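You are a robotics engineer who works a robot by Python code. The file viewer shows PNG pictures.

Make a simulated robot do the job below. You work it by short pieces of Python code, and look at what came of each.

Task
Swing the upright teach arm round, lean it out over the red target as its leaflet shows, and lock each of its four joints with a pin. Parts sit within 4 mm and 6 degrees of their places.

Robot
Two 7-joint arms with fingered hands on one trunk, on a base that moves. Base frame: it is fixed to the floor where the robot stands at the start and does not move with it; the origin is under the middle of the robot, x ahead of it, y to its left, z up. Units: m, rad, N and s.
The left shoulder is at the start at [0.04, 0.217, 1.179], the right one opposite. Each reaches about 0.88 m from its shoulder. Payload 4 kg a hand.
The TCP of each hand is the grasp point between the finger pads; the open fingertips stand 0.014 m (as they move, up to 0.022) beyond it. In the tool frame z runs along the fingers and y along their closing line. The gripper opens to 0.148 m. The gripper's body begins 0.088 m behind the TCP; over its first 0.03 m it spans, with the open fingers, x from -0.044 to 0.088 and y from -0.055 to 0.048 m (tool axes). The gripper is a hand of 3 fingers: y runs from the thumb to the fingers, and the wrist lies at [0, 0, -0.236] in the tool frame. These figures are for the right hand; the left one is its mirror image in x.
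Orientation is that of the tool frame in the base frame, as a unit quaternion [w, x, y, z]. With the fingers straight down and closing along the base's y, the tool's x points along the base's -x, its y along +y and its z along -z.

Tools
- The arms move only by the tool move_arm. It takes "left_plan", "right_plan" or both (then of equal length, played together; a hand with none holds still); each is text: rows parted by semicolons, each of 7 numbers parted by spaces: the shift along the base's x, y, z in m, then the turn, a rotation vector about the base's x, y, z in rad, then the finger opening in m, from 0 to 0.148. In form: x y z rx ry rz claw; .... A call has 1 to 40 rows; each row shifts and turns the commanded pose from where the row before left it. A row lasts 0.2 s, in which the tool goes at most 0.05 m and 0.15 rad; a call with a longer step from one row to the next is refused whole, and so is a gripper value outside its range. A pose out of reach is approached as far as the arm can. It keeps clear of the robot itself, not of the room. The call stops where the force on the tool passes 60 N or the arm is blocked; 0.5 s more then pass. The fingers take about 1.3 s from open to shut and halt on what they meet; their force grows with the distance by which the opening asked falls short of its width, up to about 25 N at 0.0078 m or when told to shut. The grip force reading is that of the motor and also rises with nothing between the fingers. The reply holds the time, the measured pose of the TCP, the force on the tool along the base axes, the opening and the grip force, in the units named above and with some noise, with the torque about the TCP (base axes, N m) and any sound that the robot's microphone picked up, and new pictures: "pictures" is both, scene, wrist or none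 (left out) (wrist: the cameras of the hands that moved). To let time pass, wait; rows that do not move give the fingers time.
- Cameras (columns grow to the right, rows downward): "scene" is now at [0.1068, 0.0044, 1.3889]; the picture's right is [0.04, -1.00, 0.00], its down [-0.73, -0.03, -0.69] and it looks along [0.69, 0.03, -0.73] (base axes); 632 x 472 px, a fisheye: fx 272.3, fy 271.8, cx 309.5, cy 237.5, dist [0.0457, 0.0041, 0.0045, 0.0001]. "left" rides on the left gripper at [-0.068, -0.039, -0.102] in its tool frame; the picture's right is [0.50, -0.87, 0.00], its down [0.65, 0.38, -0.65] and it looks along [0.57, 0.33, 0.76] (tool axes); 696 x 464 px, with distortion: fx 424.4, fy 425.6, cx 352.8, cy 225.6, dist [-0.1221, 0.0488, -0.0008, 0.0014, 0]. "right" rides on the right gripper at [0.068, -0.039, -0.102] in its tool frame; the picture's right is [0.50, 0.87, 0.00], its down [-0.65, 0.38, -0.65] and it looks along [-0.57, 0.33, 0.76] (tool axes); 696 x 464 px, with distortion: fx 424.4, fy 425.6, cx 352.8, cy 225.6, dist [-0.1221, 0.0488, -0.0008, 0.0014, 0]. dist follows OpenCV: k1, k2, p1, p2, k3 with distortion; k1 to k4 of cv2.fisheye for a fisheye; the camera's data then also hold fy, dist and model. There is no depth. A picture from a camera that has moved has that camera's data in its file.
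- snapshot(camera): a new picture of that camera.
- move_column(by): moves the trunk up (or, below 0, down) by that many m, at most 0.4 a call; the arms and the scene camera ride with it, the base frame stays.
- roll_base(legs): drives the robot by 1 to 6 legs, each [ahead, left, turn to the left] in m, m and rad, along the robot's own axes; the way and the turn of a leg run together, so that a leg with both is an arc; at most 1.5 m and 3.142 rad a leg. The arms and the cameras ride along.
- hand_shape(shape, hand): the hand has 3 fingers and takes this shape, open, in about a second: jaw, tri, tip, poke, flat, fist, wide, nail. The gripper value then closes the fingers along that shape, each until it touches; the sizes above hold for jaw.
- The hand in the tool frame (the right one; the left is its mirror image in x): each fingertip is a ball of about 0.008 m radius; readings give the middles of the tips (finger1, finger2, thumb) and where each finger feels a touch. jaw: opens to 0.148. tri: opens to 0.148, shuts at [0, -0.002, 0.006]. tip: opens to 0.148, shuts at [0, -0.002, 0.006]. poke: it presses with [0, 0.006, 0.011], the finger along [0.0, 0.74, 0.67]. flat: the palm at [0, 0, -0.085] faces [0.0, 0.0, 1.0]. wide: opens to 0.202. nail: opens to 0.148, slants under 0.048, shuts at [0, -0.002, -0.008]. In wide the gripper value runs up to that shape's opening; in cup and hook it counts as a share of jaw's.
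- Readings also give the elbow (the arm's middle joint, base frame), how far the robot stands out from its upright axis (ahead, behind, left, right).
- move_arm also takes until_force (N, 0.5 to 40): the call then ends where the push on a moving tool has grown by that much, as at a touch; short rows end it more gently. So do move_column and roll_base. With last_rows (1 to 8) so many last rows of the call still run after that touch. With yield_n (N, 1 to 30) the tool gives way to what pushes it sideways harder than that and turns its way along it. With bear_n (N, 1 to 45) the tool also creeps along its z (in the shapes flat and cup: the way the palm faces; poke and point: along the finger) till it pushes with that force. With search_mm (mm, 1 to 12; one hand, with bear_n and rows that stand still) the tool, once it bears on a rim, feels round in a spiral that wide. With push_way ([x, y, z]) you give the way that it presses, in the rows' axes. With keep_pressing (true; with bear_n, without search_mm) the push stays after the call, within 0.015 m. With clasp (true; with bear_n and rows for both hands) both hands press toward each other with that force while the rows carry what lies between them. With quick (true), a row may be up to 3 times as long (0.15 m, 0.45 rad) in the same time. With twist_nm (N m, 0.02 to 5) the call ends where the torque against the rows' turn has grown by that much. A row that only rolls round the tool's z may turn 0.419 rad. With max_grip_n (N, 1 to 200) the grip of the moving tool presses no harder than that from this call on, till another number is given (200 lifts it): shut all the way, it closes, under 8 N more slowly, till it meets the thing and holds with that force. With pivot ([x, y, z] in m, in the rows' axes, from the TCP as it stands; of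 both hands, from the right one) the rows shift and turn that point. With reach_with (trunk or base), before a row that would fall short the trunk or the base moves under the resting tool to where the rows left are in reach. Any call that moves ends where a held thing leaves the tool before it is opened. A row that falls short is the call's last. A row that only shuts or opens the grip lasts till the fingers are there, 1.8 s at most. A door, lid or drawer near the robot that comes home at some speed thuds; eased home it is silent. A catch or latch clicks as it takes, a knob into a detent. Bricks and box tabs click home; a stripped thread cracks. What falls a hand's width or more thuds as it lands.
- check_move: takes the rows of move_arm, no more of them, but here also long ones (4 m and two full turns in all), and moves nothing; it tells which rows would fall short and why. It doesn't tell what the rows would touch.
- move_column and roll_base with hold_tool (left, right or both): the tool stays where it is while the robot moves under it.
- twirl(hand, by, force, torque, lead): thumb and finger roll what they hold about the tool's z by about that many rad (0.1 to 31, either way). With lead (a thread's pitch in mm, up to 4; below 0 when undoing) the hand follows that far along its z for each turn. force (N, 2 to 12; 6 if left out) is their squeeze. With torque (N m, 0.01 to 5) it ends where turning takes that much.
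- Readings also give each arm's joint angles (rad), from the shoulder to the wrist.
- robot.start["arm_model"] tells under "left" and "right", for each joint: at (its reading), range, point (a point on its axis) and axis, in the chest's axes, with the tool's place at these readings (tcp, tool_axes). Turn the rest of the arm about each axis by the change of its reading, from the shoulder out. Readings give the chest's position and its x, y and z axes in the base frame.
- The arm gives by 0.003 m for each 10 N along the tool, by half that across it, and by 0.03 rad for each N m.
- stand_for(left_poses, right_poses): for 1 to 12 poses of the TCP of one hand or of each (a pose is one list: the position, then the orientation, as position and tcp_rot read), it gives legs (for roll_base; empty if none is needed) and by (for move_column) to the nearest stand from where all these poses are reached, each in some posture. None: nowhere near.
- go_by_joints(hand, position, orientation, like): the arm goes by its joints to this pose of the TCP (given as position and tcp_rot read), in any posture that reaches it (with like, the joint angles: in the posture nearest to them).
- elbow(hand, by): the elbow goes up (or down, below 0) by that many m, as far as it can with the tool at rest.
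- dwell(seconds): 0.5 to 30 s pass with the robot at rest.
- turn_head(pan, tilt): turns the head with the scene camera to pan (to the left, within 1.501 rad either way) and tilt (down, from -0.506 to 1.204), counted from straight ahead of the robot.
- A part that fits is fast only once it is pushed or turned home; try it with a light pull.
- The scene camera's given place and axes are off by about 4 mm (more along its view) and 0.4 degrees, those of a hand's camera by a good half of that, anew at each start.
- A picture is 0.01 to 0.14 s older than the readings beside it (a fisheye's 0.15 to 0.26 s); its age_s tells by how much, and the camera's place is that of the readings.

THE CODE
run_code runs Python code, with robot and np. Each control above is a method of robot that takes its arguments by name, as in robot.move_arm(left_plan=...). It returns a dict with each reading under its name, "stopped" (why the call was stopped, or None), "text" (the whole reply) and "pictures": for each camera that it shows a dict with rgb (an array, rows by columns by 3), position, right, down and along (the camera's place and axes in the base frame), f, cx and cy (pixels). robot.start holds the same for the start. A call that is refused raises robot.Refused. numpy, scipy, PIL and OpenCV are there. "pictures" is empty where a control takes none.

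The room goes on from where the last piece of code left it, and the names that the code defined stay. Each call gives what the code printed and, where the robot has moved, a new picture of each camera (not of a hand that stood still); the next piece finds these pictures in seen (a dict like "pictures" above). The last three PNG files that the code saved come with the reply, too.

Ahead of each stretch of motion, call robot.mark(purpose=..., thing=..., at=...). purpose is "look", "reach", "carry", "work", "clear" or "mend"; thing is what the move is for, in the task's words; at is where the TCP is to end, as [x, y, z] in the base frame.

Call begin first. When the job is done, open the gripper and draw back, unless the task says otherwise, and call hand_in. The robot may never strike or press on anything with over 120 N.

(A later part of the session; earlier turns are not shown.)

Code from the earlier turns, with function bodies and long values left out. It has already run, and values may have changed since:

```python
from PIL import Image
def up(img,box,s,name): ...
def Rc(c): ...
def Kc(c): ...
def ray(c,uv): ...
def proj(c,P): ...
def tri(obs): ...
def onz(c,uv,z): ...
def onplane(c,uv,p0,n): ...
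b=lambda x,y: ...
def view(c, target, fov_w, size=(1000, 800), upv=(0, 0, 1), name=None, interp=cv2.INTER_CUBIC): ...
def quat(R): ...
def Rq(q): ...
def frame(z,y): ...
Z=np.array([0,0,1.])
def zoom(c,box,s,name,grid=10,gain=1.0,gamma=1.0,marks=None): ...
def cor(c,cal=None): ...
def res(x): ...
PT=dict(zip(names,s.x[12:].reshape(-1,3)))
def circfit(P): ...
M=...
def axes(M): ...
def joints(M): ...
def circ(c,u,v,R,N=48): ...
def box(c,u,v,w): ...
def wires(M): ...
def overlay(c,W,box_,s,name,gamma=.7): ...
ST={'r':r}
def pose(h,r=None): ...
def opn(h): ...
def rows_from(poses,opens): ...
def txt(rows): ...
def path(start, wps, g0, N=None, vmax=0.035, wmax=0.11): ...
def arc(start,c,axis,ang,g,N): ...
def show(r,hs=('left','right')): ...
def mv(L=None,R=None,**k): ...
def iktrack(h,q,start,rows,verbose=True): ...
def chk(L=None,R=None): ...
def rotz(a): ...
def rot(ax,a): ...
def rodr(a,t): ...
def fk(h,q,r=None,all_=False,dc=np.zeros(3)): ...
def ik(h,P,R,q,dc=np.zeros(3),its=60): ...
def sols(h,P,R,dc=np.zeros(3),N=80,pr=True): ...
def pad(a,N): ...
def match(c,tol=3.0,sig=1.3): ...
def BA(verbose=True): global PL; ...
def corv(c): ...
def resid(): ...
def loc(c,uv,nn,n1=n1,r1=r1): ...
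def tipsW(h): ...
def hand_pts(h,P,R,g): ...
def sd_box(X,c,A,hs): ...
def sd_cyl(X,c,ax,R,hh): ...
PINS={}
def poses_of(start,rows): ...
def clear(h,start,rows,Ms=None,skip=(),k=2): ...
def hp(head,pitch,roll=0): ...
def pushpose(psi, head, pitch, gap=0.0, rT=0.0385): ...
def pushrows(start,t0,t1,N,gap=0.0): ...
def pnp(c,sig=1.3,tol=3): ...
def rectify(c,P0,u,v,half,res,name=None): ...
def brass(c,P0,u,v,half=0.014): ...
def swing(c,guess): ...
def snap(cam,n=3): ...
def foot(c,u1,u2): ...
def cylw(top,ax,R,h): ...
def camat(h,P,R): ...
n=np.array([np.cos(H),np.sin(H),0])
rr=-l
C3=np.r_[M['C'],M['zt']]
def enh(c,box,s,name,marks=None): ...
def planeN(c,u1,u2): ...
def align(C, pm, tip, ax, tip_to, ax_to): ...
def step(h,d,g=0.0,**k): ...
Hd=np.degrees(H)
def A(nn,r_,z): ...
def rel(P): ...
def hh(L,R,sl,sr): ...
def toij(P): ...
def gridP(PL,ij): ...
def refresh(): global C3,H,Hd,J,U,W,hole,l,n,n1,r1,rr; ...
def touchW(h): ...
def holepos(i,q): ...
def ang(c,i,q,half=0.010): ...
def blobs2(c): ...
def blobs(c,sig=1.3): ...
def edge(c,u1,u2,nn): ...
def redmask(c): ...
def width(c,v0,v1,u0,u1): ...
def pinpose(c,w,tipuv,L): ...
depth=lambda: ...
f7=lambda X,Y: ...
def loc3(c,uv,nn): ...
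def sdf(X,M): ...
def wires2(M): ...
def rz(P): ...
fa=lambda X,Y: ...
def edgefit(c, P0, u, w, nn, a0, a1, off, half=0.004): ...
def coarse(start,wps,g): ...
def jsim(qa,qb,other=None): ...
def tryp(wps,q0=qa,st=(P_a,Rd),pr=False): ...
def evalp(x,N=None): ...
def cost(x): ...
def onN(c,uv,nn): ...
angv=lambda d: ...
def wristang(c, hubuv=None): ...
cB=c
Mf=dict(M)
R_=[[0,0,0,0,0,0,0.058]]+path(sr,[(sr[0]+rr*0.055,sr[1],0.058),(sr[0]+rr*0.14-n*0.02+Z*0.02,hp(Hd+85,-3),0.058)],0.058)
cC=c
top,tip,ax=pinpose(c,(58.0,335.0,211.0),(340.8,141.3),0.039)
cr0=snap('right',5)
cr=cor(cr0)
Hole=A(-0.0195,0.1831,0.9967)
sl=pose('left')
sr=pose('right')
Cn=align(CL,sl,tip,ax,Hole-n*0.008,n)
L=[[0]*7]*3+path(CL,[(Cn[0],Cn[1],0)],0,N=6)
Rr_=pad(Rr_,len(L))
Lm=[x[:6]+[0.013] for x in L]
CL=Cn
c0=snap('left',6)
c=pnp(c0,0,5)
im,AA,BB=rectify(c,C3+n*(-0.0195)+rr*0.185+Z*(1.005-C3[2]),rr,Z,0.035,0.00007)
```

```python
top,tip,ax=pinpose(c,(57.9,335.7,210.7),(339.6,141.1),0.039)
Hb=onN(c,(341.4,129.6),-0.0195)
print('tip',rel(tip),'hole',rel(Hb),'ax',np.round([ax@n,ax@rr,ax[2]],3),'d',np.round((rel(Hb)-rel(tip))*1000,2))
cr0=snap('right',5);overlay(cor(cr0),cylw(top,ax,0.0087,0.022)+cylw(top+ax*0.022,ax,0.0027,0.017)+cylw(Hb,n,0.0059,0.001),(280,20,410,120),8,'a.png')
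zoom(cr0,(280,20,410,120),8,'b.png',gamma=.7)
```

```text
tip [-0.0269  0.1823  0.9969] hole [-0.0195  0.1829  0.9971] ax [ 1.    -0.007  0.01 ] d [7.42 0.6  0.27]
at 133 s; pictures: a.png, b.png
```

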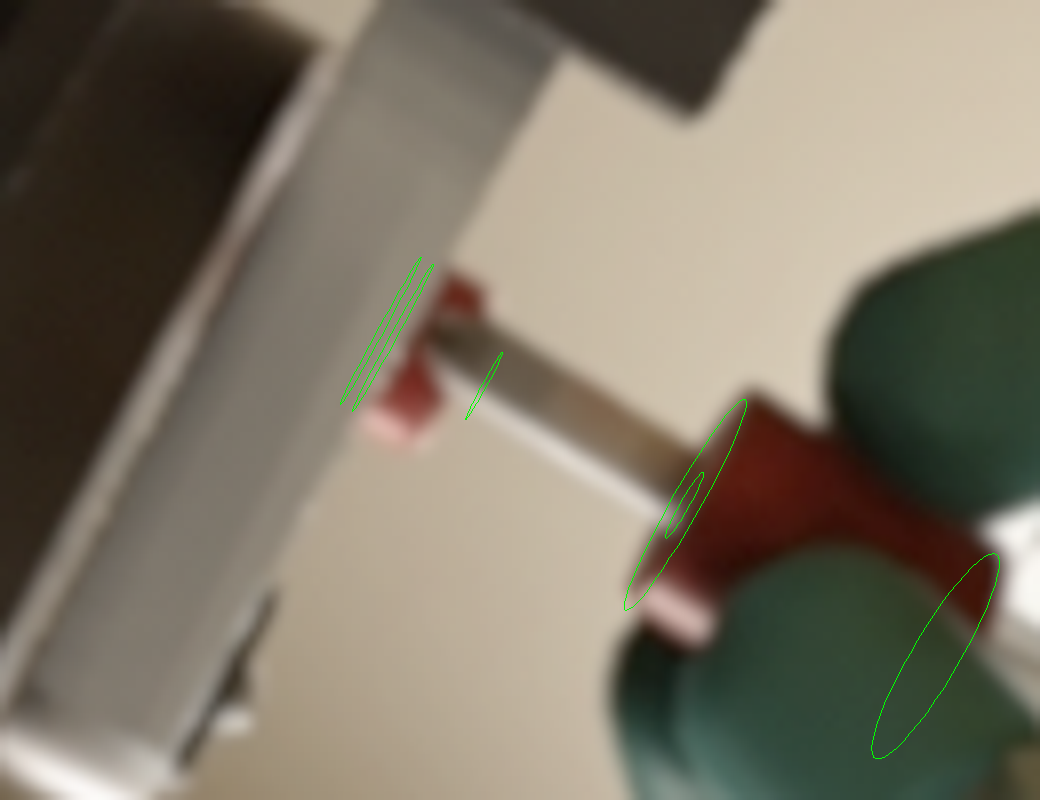

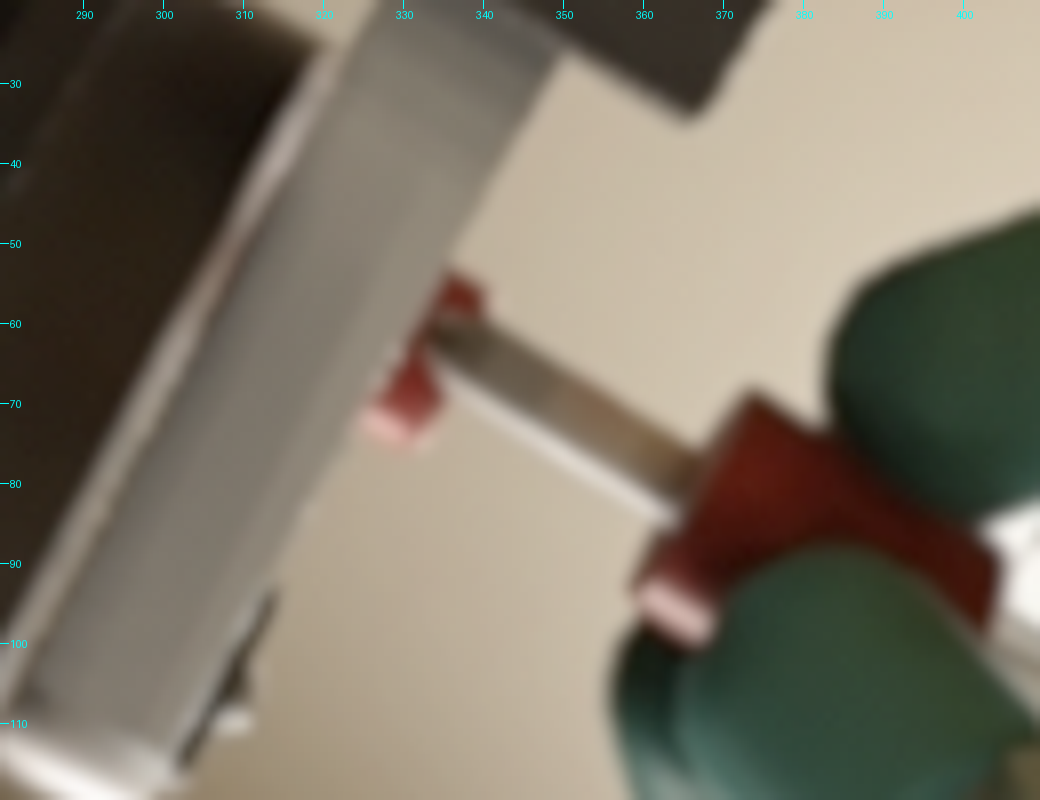

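```python
n_tcp0=pose('left')[0]@n;gap0=0.0074
tot=gap0+0.0175+0.0045
d0=rr*0.0008+Z*0.0002+n*0.003
L=[list(d0)+[0,0,0,0]]+[list(n*(tot-0.003)/7)+[0,0,0,0]]*7
robot.mark(purpose='work',thing='last pin into the wrist joint',at=[float(x) for x in pose('left')[0]+n*0.025])
r=mv(L=L,until_force=15,pictures='none');print('depth',depth(),rel(pose('left')[0]))
cr0=snap('right',4);zoom(cr0,(260,0,410,120),7,'b.png',gamma=.7)
```

```text
t 134.8 stopped None
left p [0.7663, 0.04, 0.9971] q [0.7, 0.027, 0.713, -0.025] F [-6.4, -1.0, 1.6] T [0.04, -0.03, 0.01] open 0.0141 grip 25.2
   tips [[-0.0105, 0.0073, 0.0045], [0.0124, 0.0064, 0.0049], [0.0001, -0.0121, 0.0045]] j [0.942, 0.028, -1.567, 1.925, 0.26, -2.396, -2.431] elb [0.6098, 0.3257, 0.9655]
  > left_touch: [[-0.0071, 0.0062, 0.005], [0.009, 0.0063, 0.0049], [0.001, -0.0069, 0.0051]]
  > left joints allow a turn about the tool's z of: [1.396, -2.443]
  > chest position: [0.2564, 0.1672, 1.181]
  > heard: snap
depth 0.01877123359720308 [-0.036   0.1849  0.9971]
at 135 s; pictures: scene, left, b.png
```

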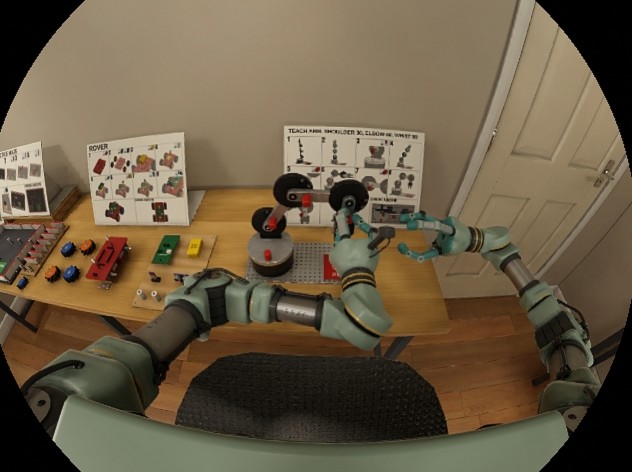

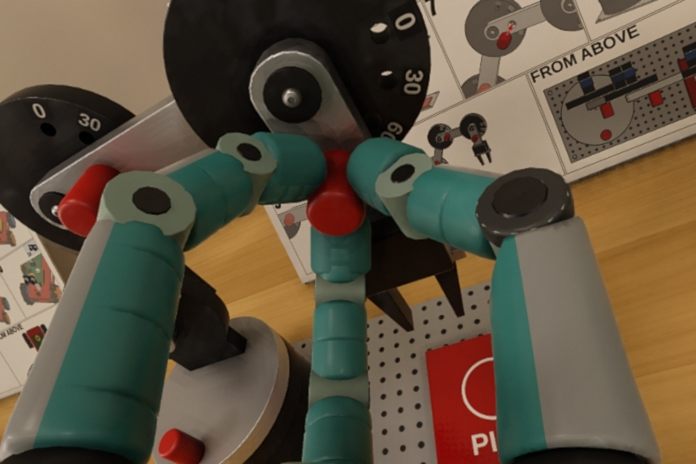

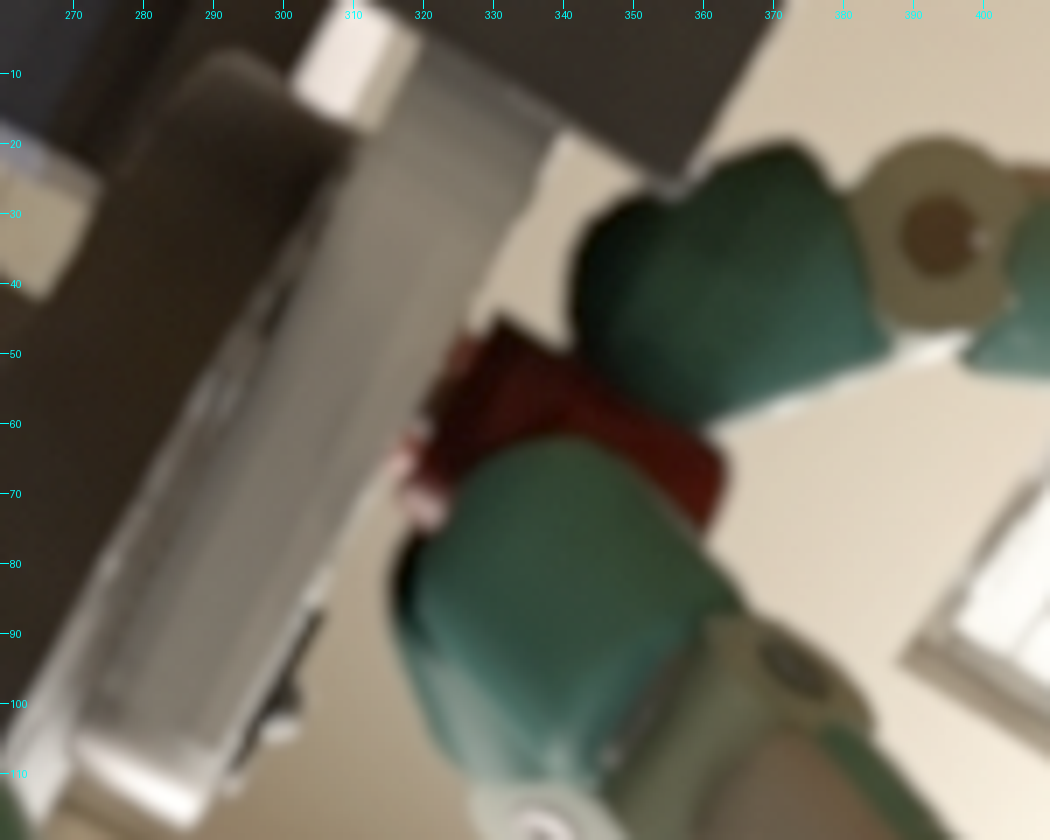

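```python
L=[list(n*0.002)+[0,0,0,0]]*2+[[0]*7]
r=mv(L=L,until_force=9,pictures='none');print('depth',depth(),rel(pose('left')[0]))
cr1=snap('right',4);zoom(cr1,(260,0,410,120),7,'b.png',gamma=.7)
```

```text
t 136.0 stopped None
left p [0.7692, 0.0406, 0.9965] q [0.7, 0.028, 0.713, -0.026] F [-10.4, -0.9, 1.2] T [-0.02, -0.03, 0.04] open 0.0148 grip 24.9
   tips [[-0.0105, 0.0073, 0.0045], [0.0124, 0.0064, 0.0049], [0.0001, -0.0121, 0.0045]] j [0.948, 0.03, -1.569, 1.92, 0.262, -2.388, -2.431] elb [0.6115, 0.3263, 0.9669]
  > left_touch: [[-0.0067, 0.0061, 0.0055], [0.0094, 0.0052, 0.0049], [0.0018, -0.0068, 0.0057]]
  > left joints allow a turn about the tool's z of: [1.396, -2.443]
  > chest position: [0.2554, 0.1679, 1.1818]
depth 0.02159093088159954 [-0.0332  0.184   0.9965]
at 136 s; pictures: scene, b.png
```

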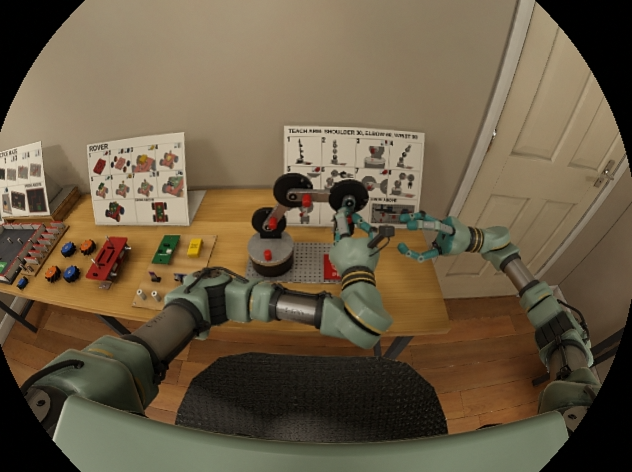

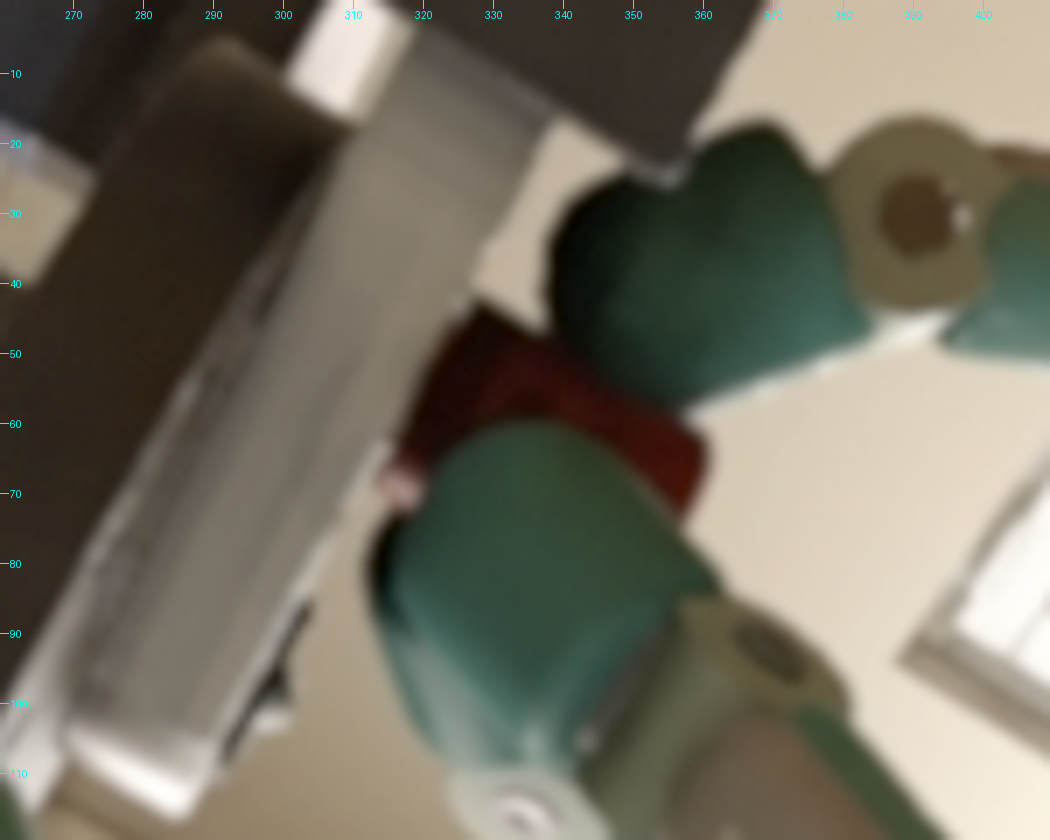

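```python
L=[list(-n*0.003)+[0,0,0,0]]*3+[[0]*7]*2
r=mv(L=L,pictures='none');print('depth',depth(),rel(pose('left')[0]))
cr2=snap('right',4);zoom(cr2,(260,0,410,120),7,'b.png',gamma=.7)
```

```text
t 137.6 stopped None
left p [0.7651, 0.0408, 0.9963] q [0.7, 0.027, 0.713, -0.025] F [0.0, -2.0, 1.6] T [0.01, -0.06, -0.01] open 0.0145 grip 25.3
   tips [[-0.0105, 0.0073, 0.0045], [0.0124, 0.0064, 0.0049], [0.0001, -0.0121, 0.0045]] j [0.934, 0.028, -1.566, 1.936, 0.257, -2.405, -2.435] elb [0.608, 0.3246, 0.9645]
  > left_mean force: [0.37, -2.42, 1.59]
  > left_touch: [[-0.0064, 0.0057, 0.0045], [0.009, 0.0058, 0.0051], [0.0007, -0.007, 0.0049]]
  > right_mean force: [-0.24, 0.25, 0.03]
  > left joints allow a turn about the tool's z of: [1.222, -2.443]
  > chest position: [0.2572, 0.1686, 1.1802]
depth 0.017492925065326365 [-0.0373  0.1843  0.9963]
at 138 s; pictures: scene, left, b.png
```

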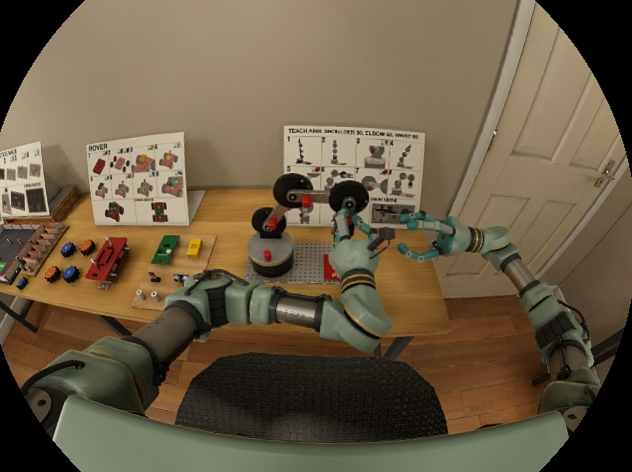

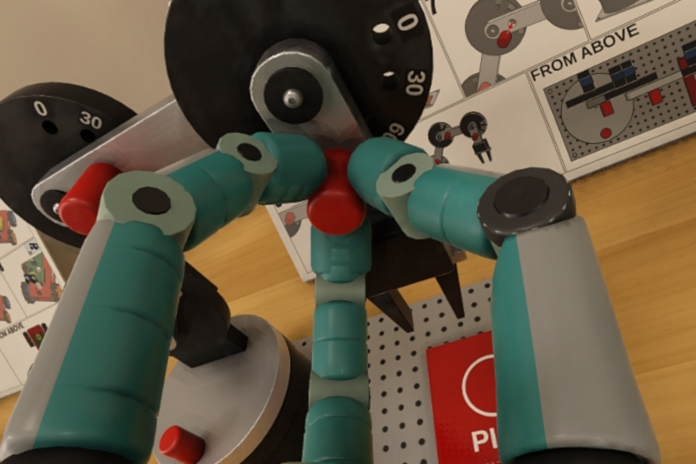

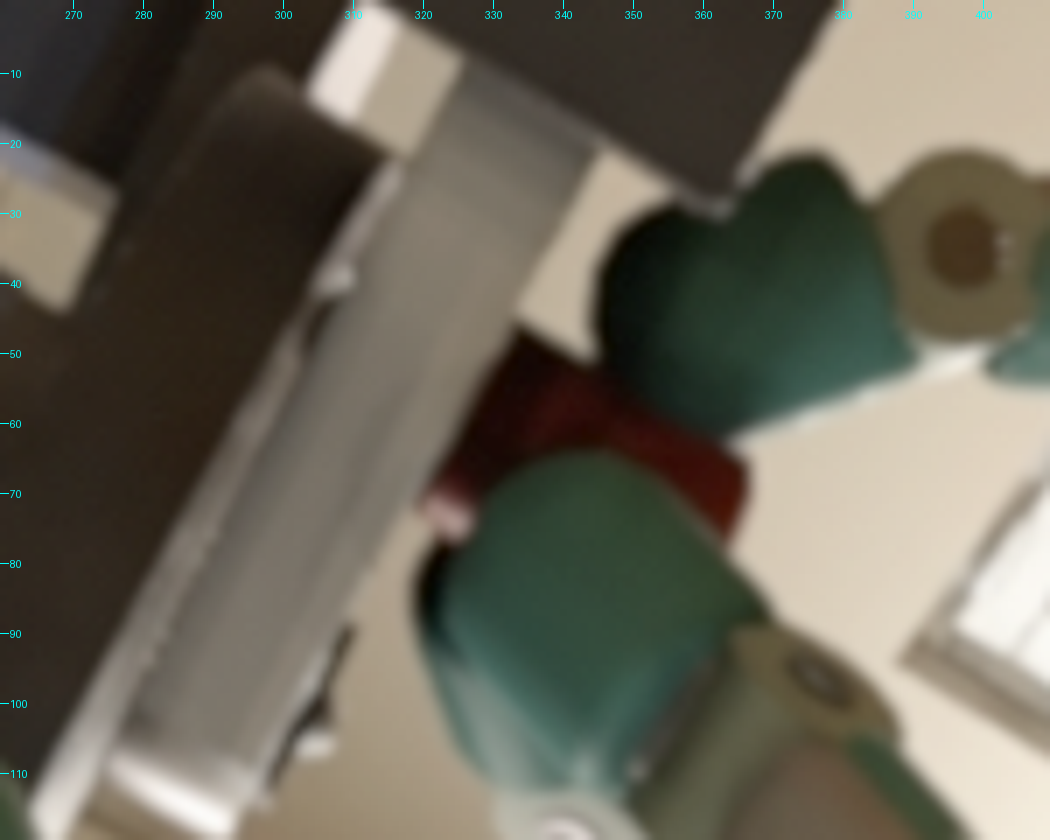

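```python
L=[list(-n*0.002)+[0,0,0,0]]*3+[[0]*7]*2
r=mv(L=L,pictures='none');print('depth',depth(),rel(pose('left')[0]))
cr3=snap('right',4);zoom(cr3,(260,0,410,120),7,'b.png',gamma=.7)
```

```text
t 139.2 stopped None
left p [0.758, 0.0425, 0.9945] q [0.701, 0.027, 0.712, -0.025] F [3.3, 0.3, 0.5] T [0.01, -0.05, -0.02] open 0.0144 grip 24.9
   tips [[-0.0105, 0.0073, 0.0045], [0.0132, 0.0078, 0.005], [0.0001, -0.0121, 0.0045]] j [0.922, 0.023, -1.566, 1.946, 0.251, -2.424, -2.436] elb [0.6025, 0.3243, 0.9587]
  > left_mean force: [3.37, -0.48, 1.32]
  > left_touch: [[-0.0074, 0.0064, 0.0055], [0.0095, 0.0061, 0.0048], [0.0012, -0.0068, 0.005]]
  > right_mean force: [-0.04, -0.2, -0.05]
  > left joints allow a turn about the tool's z of: [1.222, -2.269]
  > chest position: [0.2577, 0.1691, 1.1802]
depth 0.010252348248500704 [-0.0445  0.1833  0.9945]
at 139 s; pictures: scene, left, b.png
```

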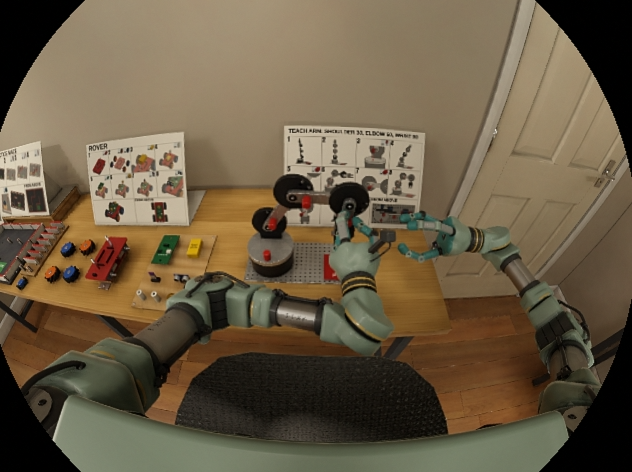

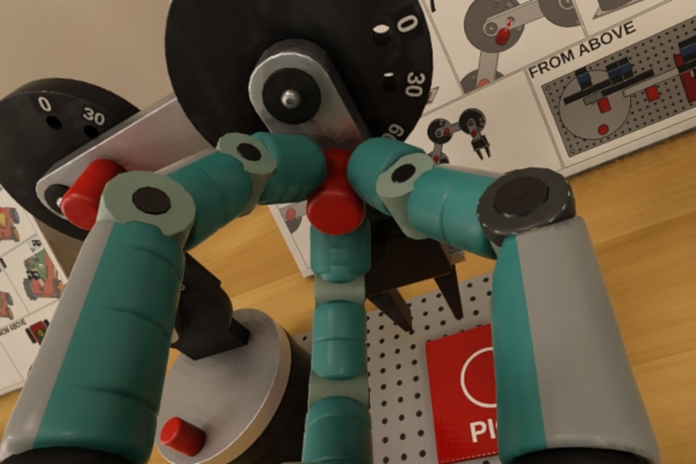

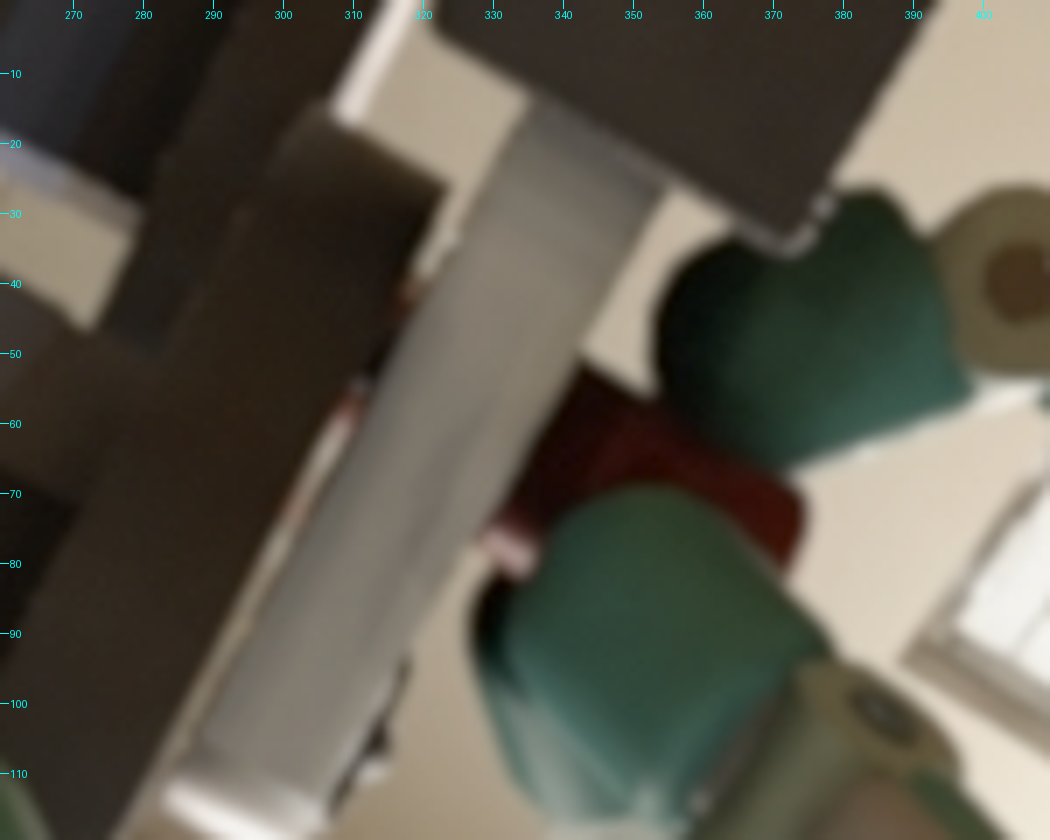

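```python
sl=pose('left');d=n*0.0065+Z*0.0015
s1=(sl[0]+d,sl[1])
fin=(A(-0.155,0.10,1.0),hp(Hd-18,6))
L1=[list(d/2)+[0,0,0,0]]*2
L2=[[0,0,0,0,0,0,0.04]]+path(s1,[(s1[0]-n*0.032,sl[1],0.04),(fin[0],fin[1],0.06)],0.04,N=10)
print(chk(L=L1+L2));clear('left',s1,L2,Mf)
q=iktrack('left',ST['r']['left_joint angles'],sl,L1+L2,verbose=False);print(np.round(q[-1],2),np.round(fk('left',q[-1],all_=True)[2][3:6],2))
```

```text
left hand would fall short: row 12, 13 (row 12: joint 4 at its end (1 is at the shoulder); short by 0.01 m and 0.017 rad; the last pose is in reach with the trunk moved by 0.05 m; with reach_with the robot looks for a place from which the rows are in reach)
1:block -3,link3 5 | 2:block 8,link3 16 | 3:block 21,link3 29 | 4:block 35,link3 42 | 5:block 49,link3 56 | 6:block 63,link3 71 | 7:block 78,P2 82 | 8:P2 87,block 93 | 9:P2 94,pin1 98 | 10:pin1 97,P2 100 | 11:pin1 97,P2 104
[ 0.92  0.38 -1.76  2.59  0.24 -2.41 -2.49] [[0.6  0.45 0.96]
 [0.56 0.37 0.97]
 [0.44 0.23 1.02]]
at 139 s; pictures: scene
```

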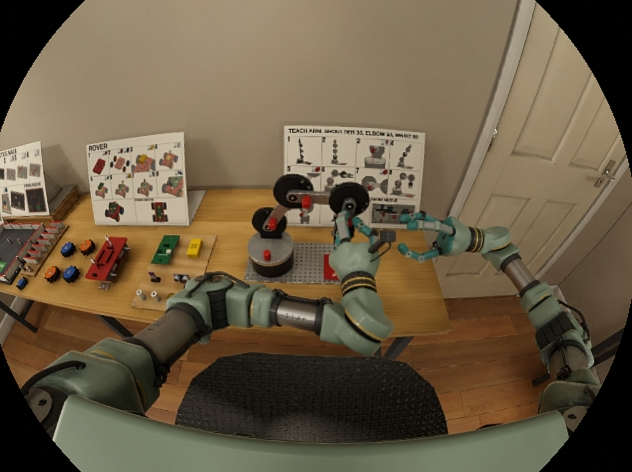

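```python
fin=(A(-0.14,0.15,1.0),hp(Hd-8,3))
L2=[[0,0,0,0,0,0,0.026]]+path(s1,[(s1[0]-n*0.03,sl[1],0.026),(fin[0],fin[1],0.06)],0.026,N=8)
print(chk(L=L1+L2));clear('left',s1,L2,Mf)
q=iktrack('left',ST['r']['left_joint angles'],sl,L1+L2,verbose=False);print(np.round(q[-1],2),np.round(fk('left',q[-1],all_=True)[2][3:6],2))
```

```text
every row is in reach
1:block -0,link3 5 | 2:block 8,link3 14 | 3:block 20,link3 28 | 4:block 34,link3 42 | 5:block 50,link3 57 | 6:block 65,link3 72 | 7:block 79,link3 87 | 8:block 91,P2 93 | 9:P2 98,block 100
[ 0.8   0.13 -1.64  2.35  0.23 -2.57 -2.5 ] [[0.58 0.37 0.93]
 [0.54 0.28 0.94]
 [0.44 0.14 1.01]]
at 139 s; pictures: scene
```

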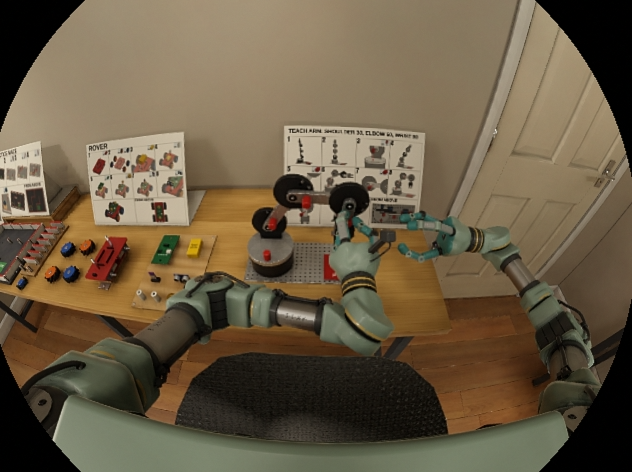

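```python
robot.mark(purpose='clear',thing='wrist pin',at=[float(x) for x in fin[0]])
r=mv(L=L1+L2,pictures='none')
c0=snap('left',6);c=pnp(c0,0,5);cE=c
Image.fromarray(c0['rgb']).resize((1392,928),Image.BICUBIC).save('full.png')
cs=snap('scene',6);zoom(cs,(230,110,440,320),5,'s.png',grid=0,gamma=.8)
cr4=snap('right',4);zoom(cr4,(200,0,420,150),5,'b.png',gamma=.7)
```

```text
t 142.8 stopped None
left p [0.6672, 0.0857, 1.0003] q [0.682, 0.086, 0.722, -0.082] F [-0.6, 0.1, 0.4] T [-0.03, 0.0, 0.0] open 0.0588 grip 0.2
   tips [[-0.0323, 0.0187, 0.0052], [0.0332, 0.019, 0.0062], [0.0002, -0.0379, 0.0056]] j [0.78, 0.122, -1.627, 2.358, 0.223, -2.583, -2.527] elb [0.5743, 0.3655, 0.9207]
  > left joints allow a turn about the tool's z of: [0.698, -1.745]
  > chest position: [0.2578, 0.1685, 1.1805]
match 65 64 off [ 1.2217 -0.0767]
dv [-1.28 -0.01 -1.26  0.34  0.27  0.25] rms 0.07
at 143 s; pictures: scene, left, full.png, s.png, b.png
```

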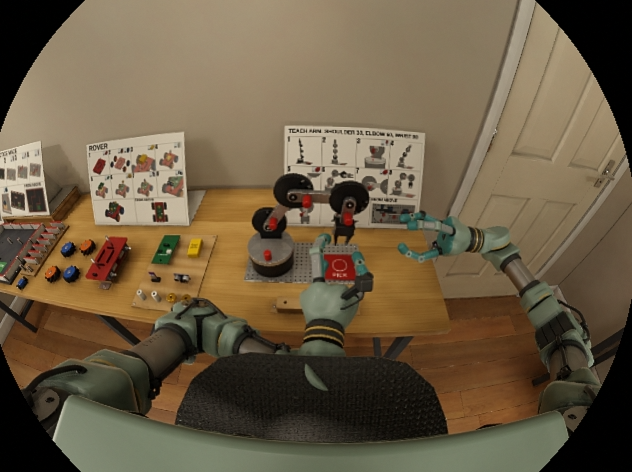

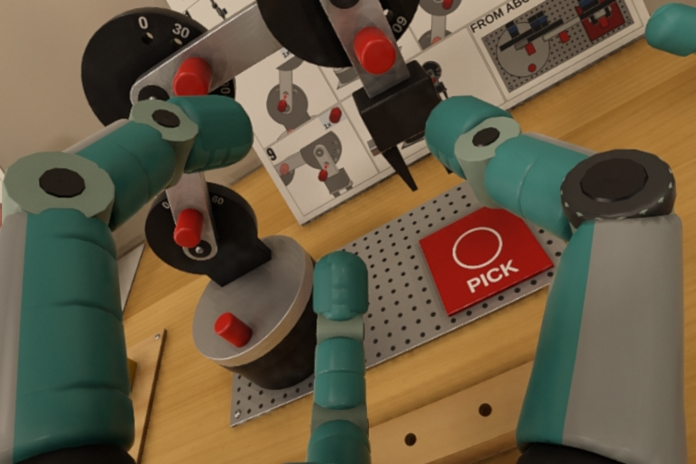

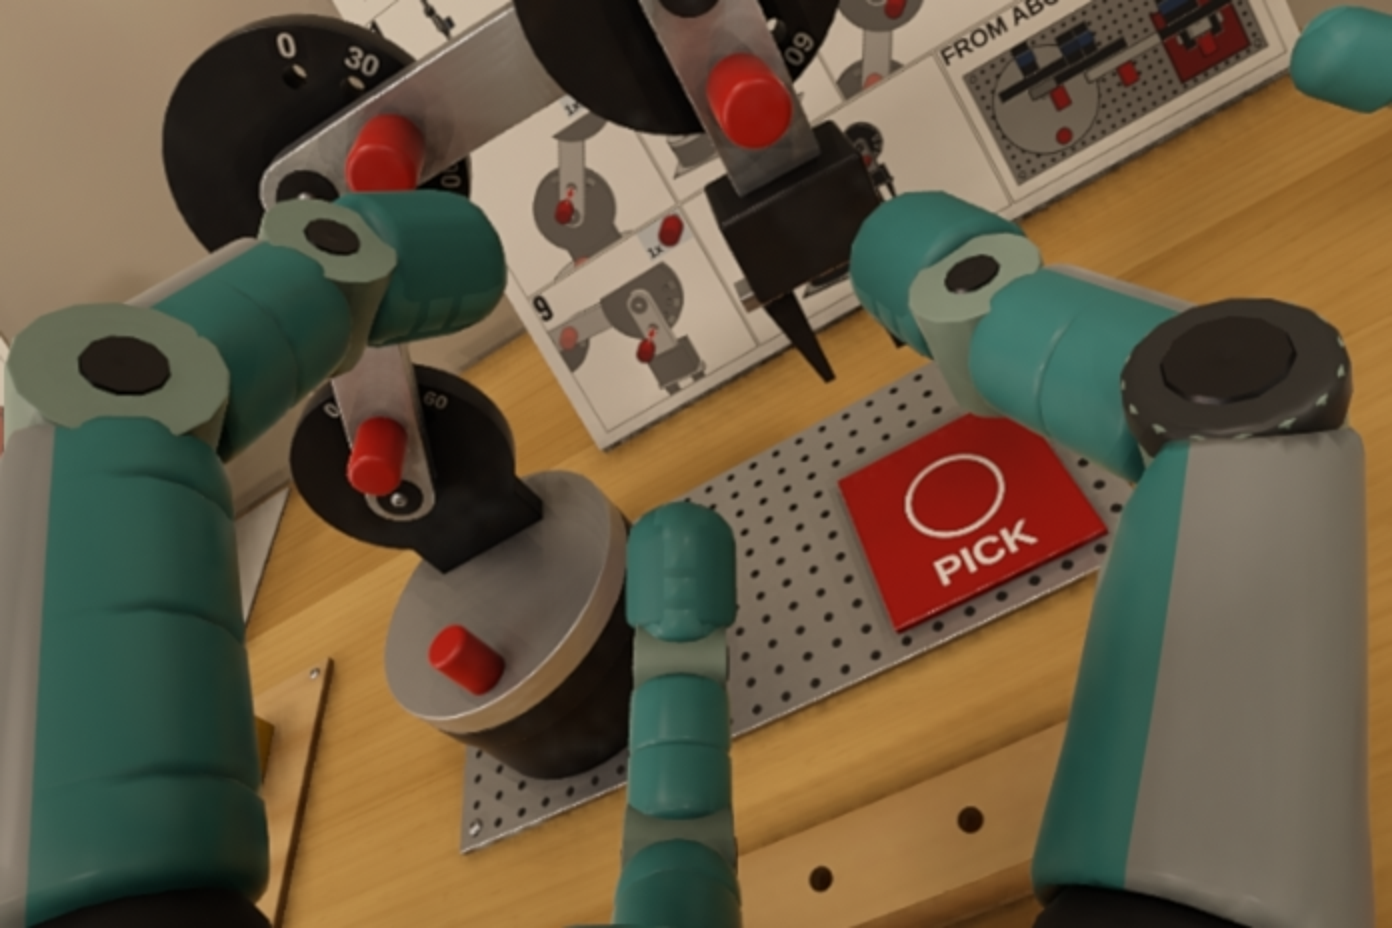

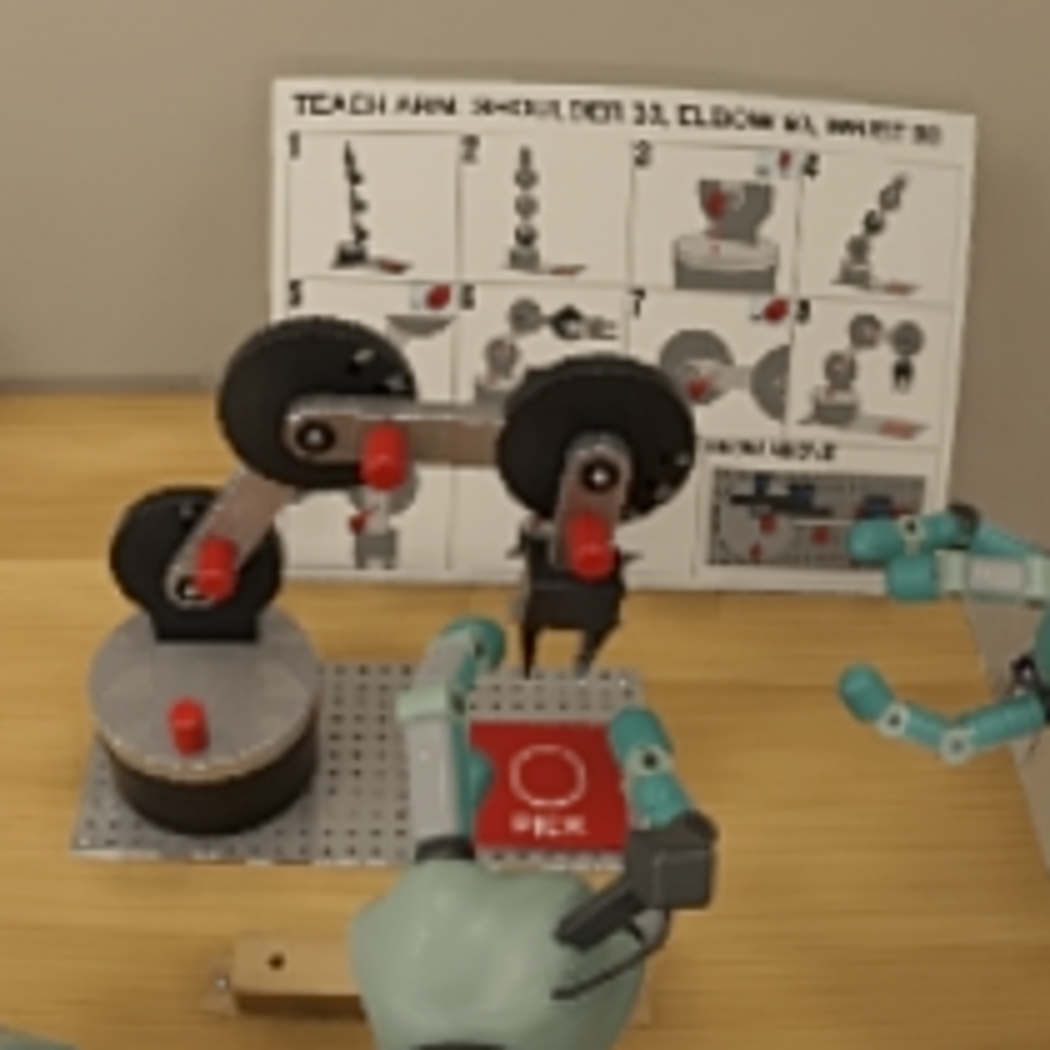

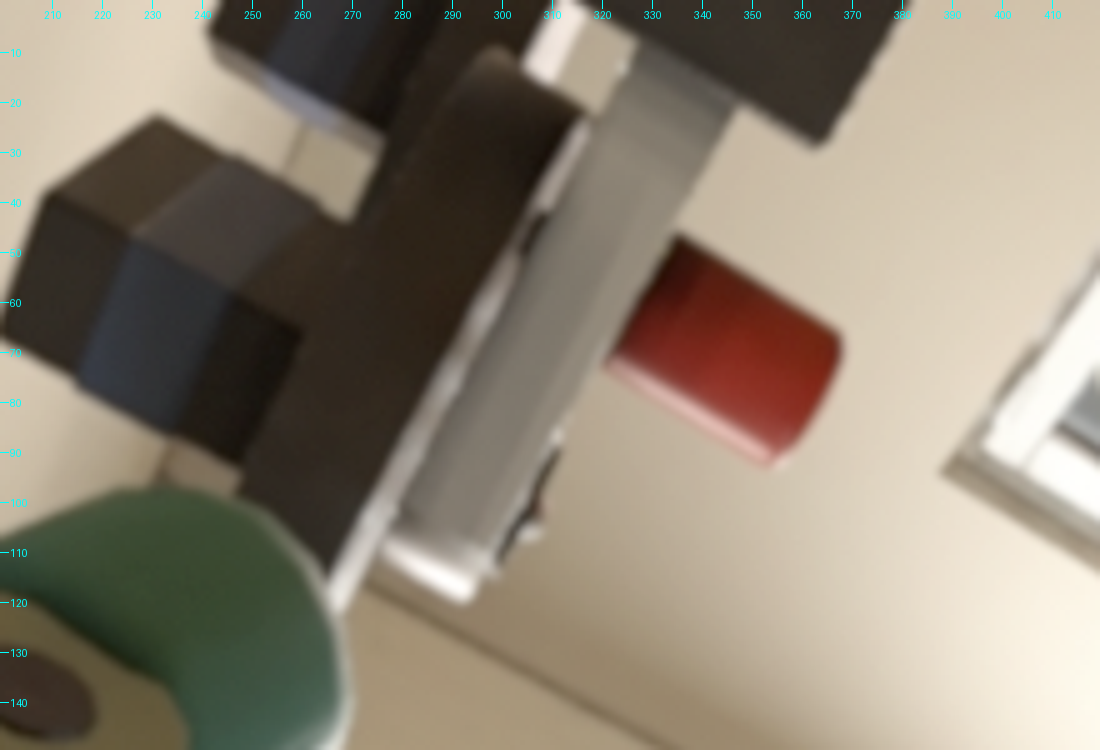

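```python
Image.fromarray(cr4['rgb']).resize((1392,928),Image.BICUBIC).save('r.png')
zoom(cs,(170,290,460,450),4,'s.png',grid=0,gamma=.6)
Mf=dict(M);Mf['q']=np.radians([31.4,61.1,90.6]);J_,U_,W_=joints(Mf)
Wv=wires2(Mf)+cylw(PINS['P0'][0]+Z*0.011,-Z,0.0087,0.022)
for i,nn in enumerate([0.007,-0.006,-0.0195]):
    Wv+=cylw(J_[i]+U_[i]*0.03+n*nn,-n,0.0087,0.022)
Wv+=[np.array([J_[2]-n*0.0135+U_[2]*0.131,np.r_[(J_[2]-n*0.0135+U_[2]*0.131)[:2],0.81]])]
overlay(cE,Wv,(60,0,580,420),2.5,'a.png')
print('claw centre',rel(J_[2]-n*0.0135+U_[2]*0.131),'target',rel(PT['tgt']))
print(ST['r']['text'])
```

```text
claw centre [-0.0135  0.1766  0.8967] target [-0.0135  0.1817  0.8101]
time_s: 142.8
left_position: [0.6672, 0.0857, 1.0003]
left_tcp_rot: [0.682, 0.086, 0.722, -0.082]
left_wrist_force: [-0.6, 0.1, 0.4]
left_wrist_torque: [-0.03, 0.0, 0.0]
left_opening: 0.0588
left_gripper_force: 0.2
left_shape: jaw
left_fingertips: [[-0.0323, 0.0187, 0.0052], [0.0332, 0.019, 0.0062], [0.0002, -0.0379, 0.0056]]
left_joint angles: [0.78, 0.122, -1.627, 2.358, 0.223, -2.583, -2.527]
left_elbow: [0.5743, 0.3655, 0.9207]
right_position: [0.7459, -0.0935, 0.9739]
right_tcp_rot: [0.56, -0.437, 0.53, 0.463]
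right_wrist_force: [-0.3, -0.3, -0.3]
right_wrist_torque: [0.0, -0.01, -0.01]
right_opening: 0.0579
right_gripper_force: 0.0
right_shape: jaw
right_fingertips: [[0.0322, 0.0192, 0.006], [-0.032, 0.0177, 0.0058], [0.0005, -0.0368, 0.006]]
right_joint angles: [0.689, 0.829, -0.717, 1.281, -0.934, 1.524, -0.515]
right_elbow: [0.4207, -0.3233, 0.9934]
left joints allow a turn about the tool's z of: [0.698, -1.745]
trunk travel left (down, up): [-0.351, 0.155]
robot x, y, heading: [0.2501, 0.1676, -0.119]
stands out: [0.592, 0.276, 0.3, 0.551]
chest position: [0.2578, 0.1685, 1.1805]
chest axes: [[0.9931, -0.117, -0.0037], [0.117, 0.9931, 0.0017], [0.0035, -0.0021, 1.0]]
head pan, tilt: [0.04, 0.81]
at 143 s; pictures: r.png, s.png, a.png
```

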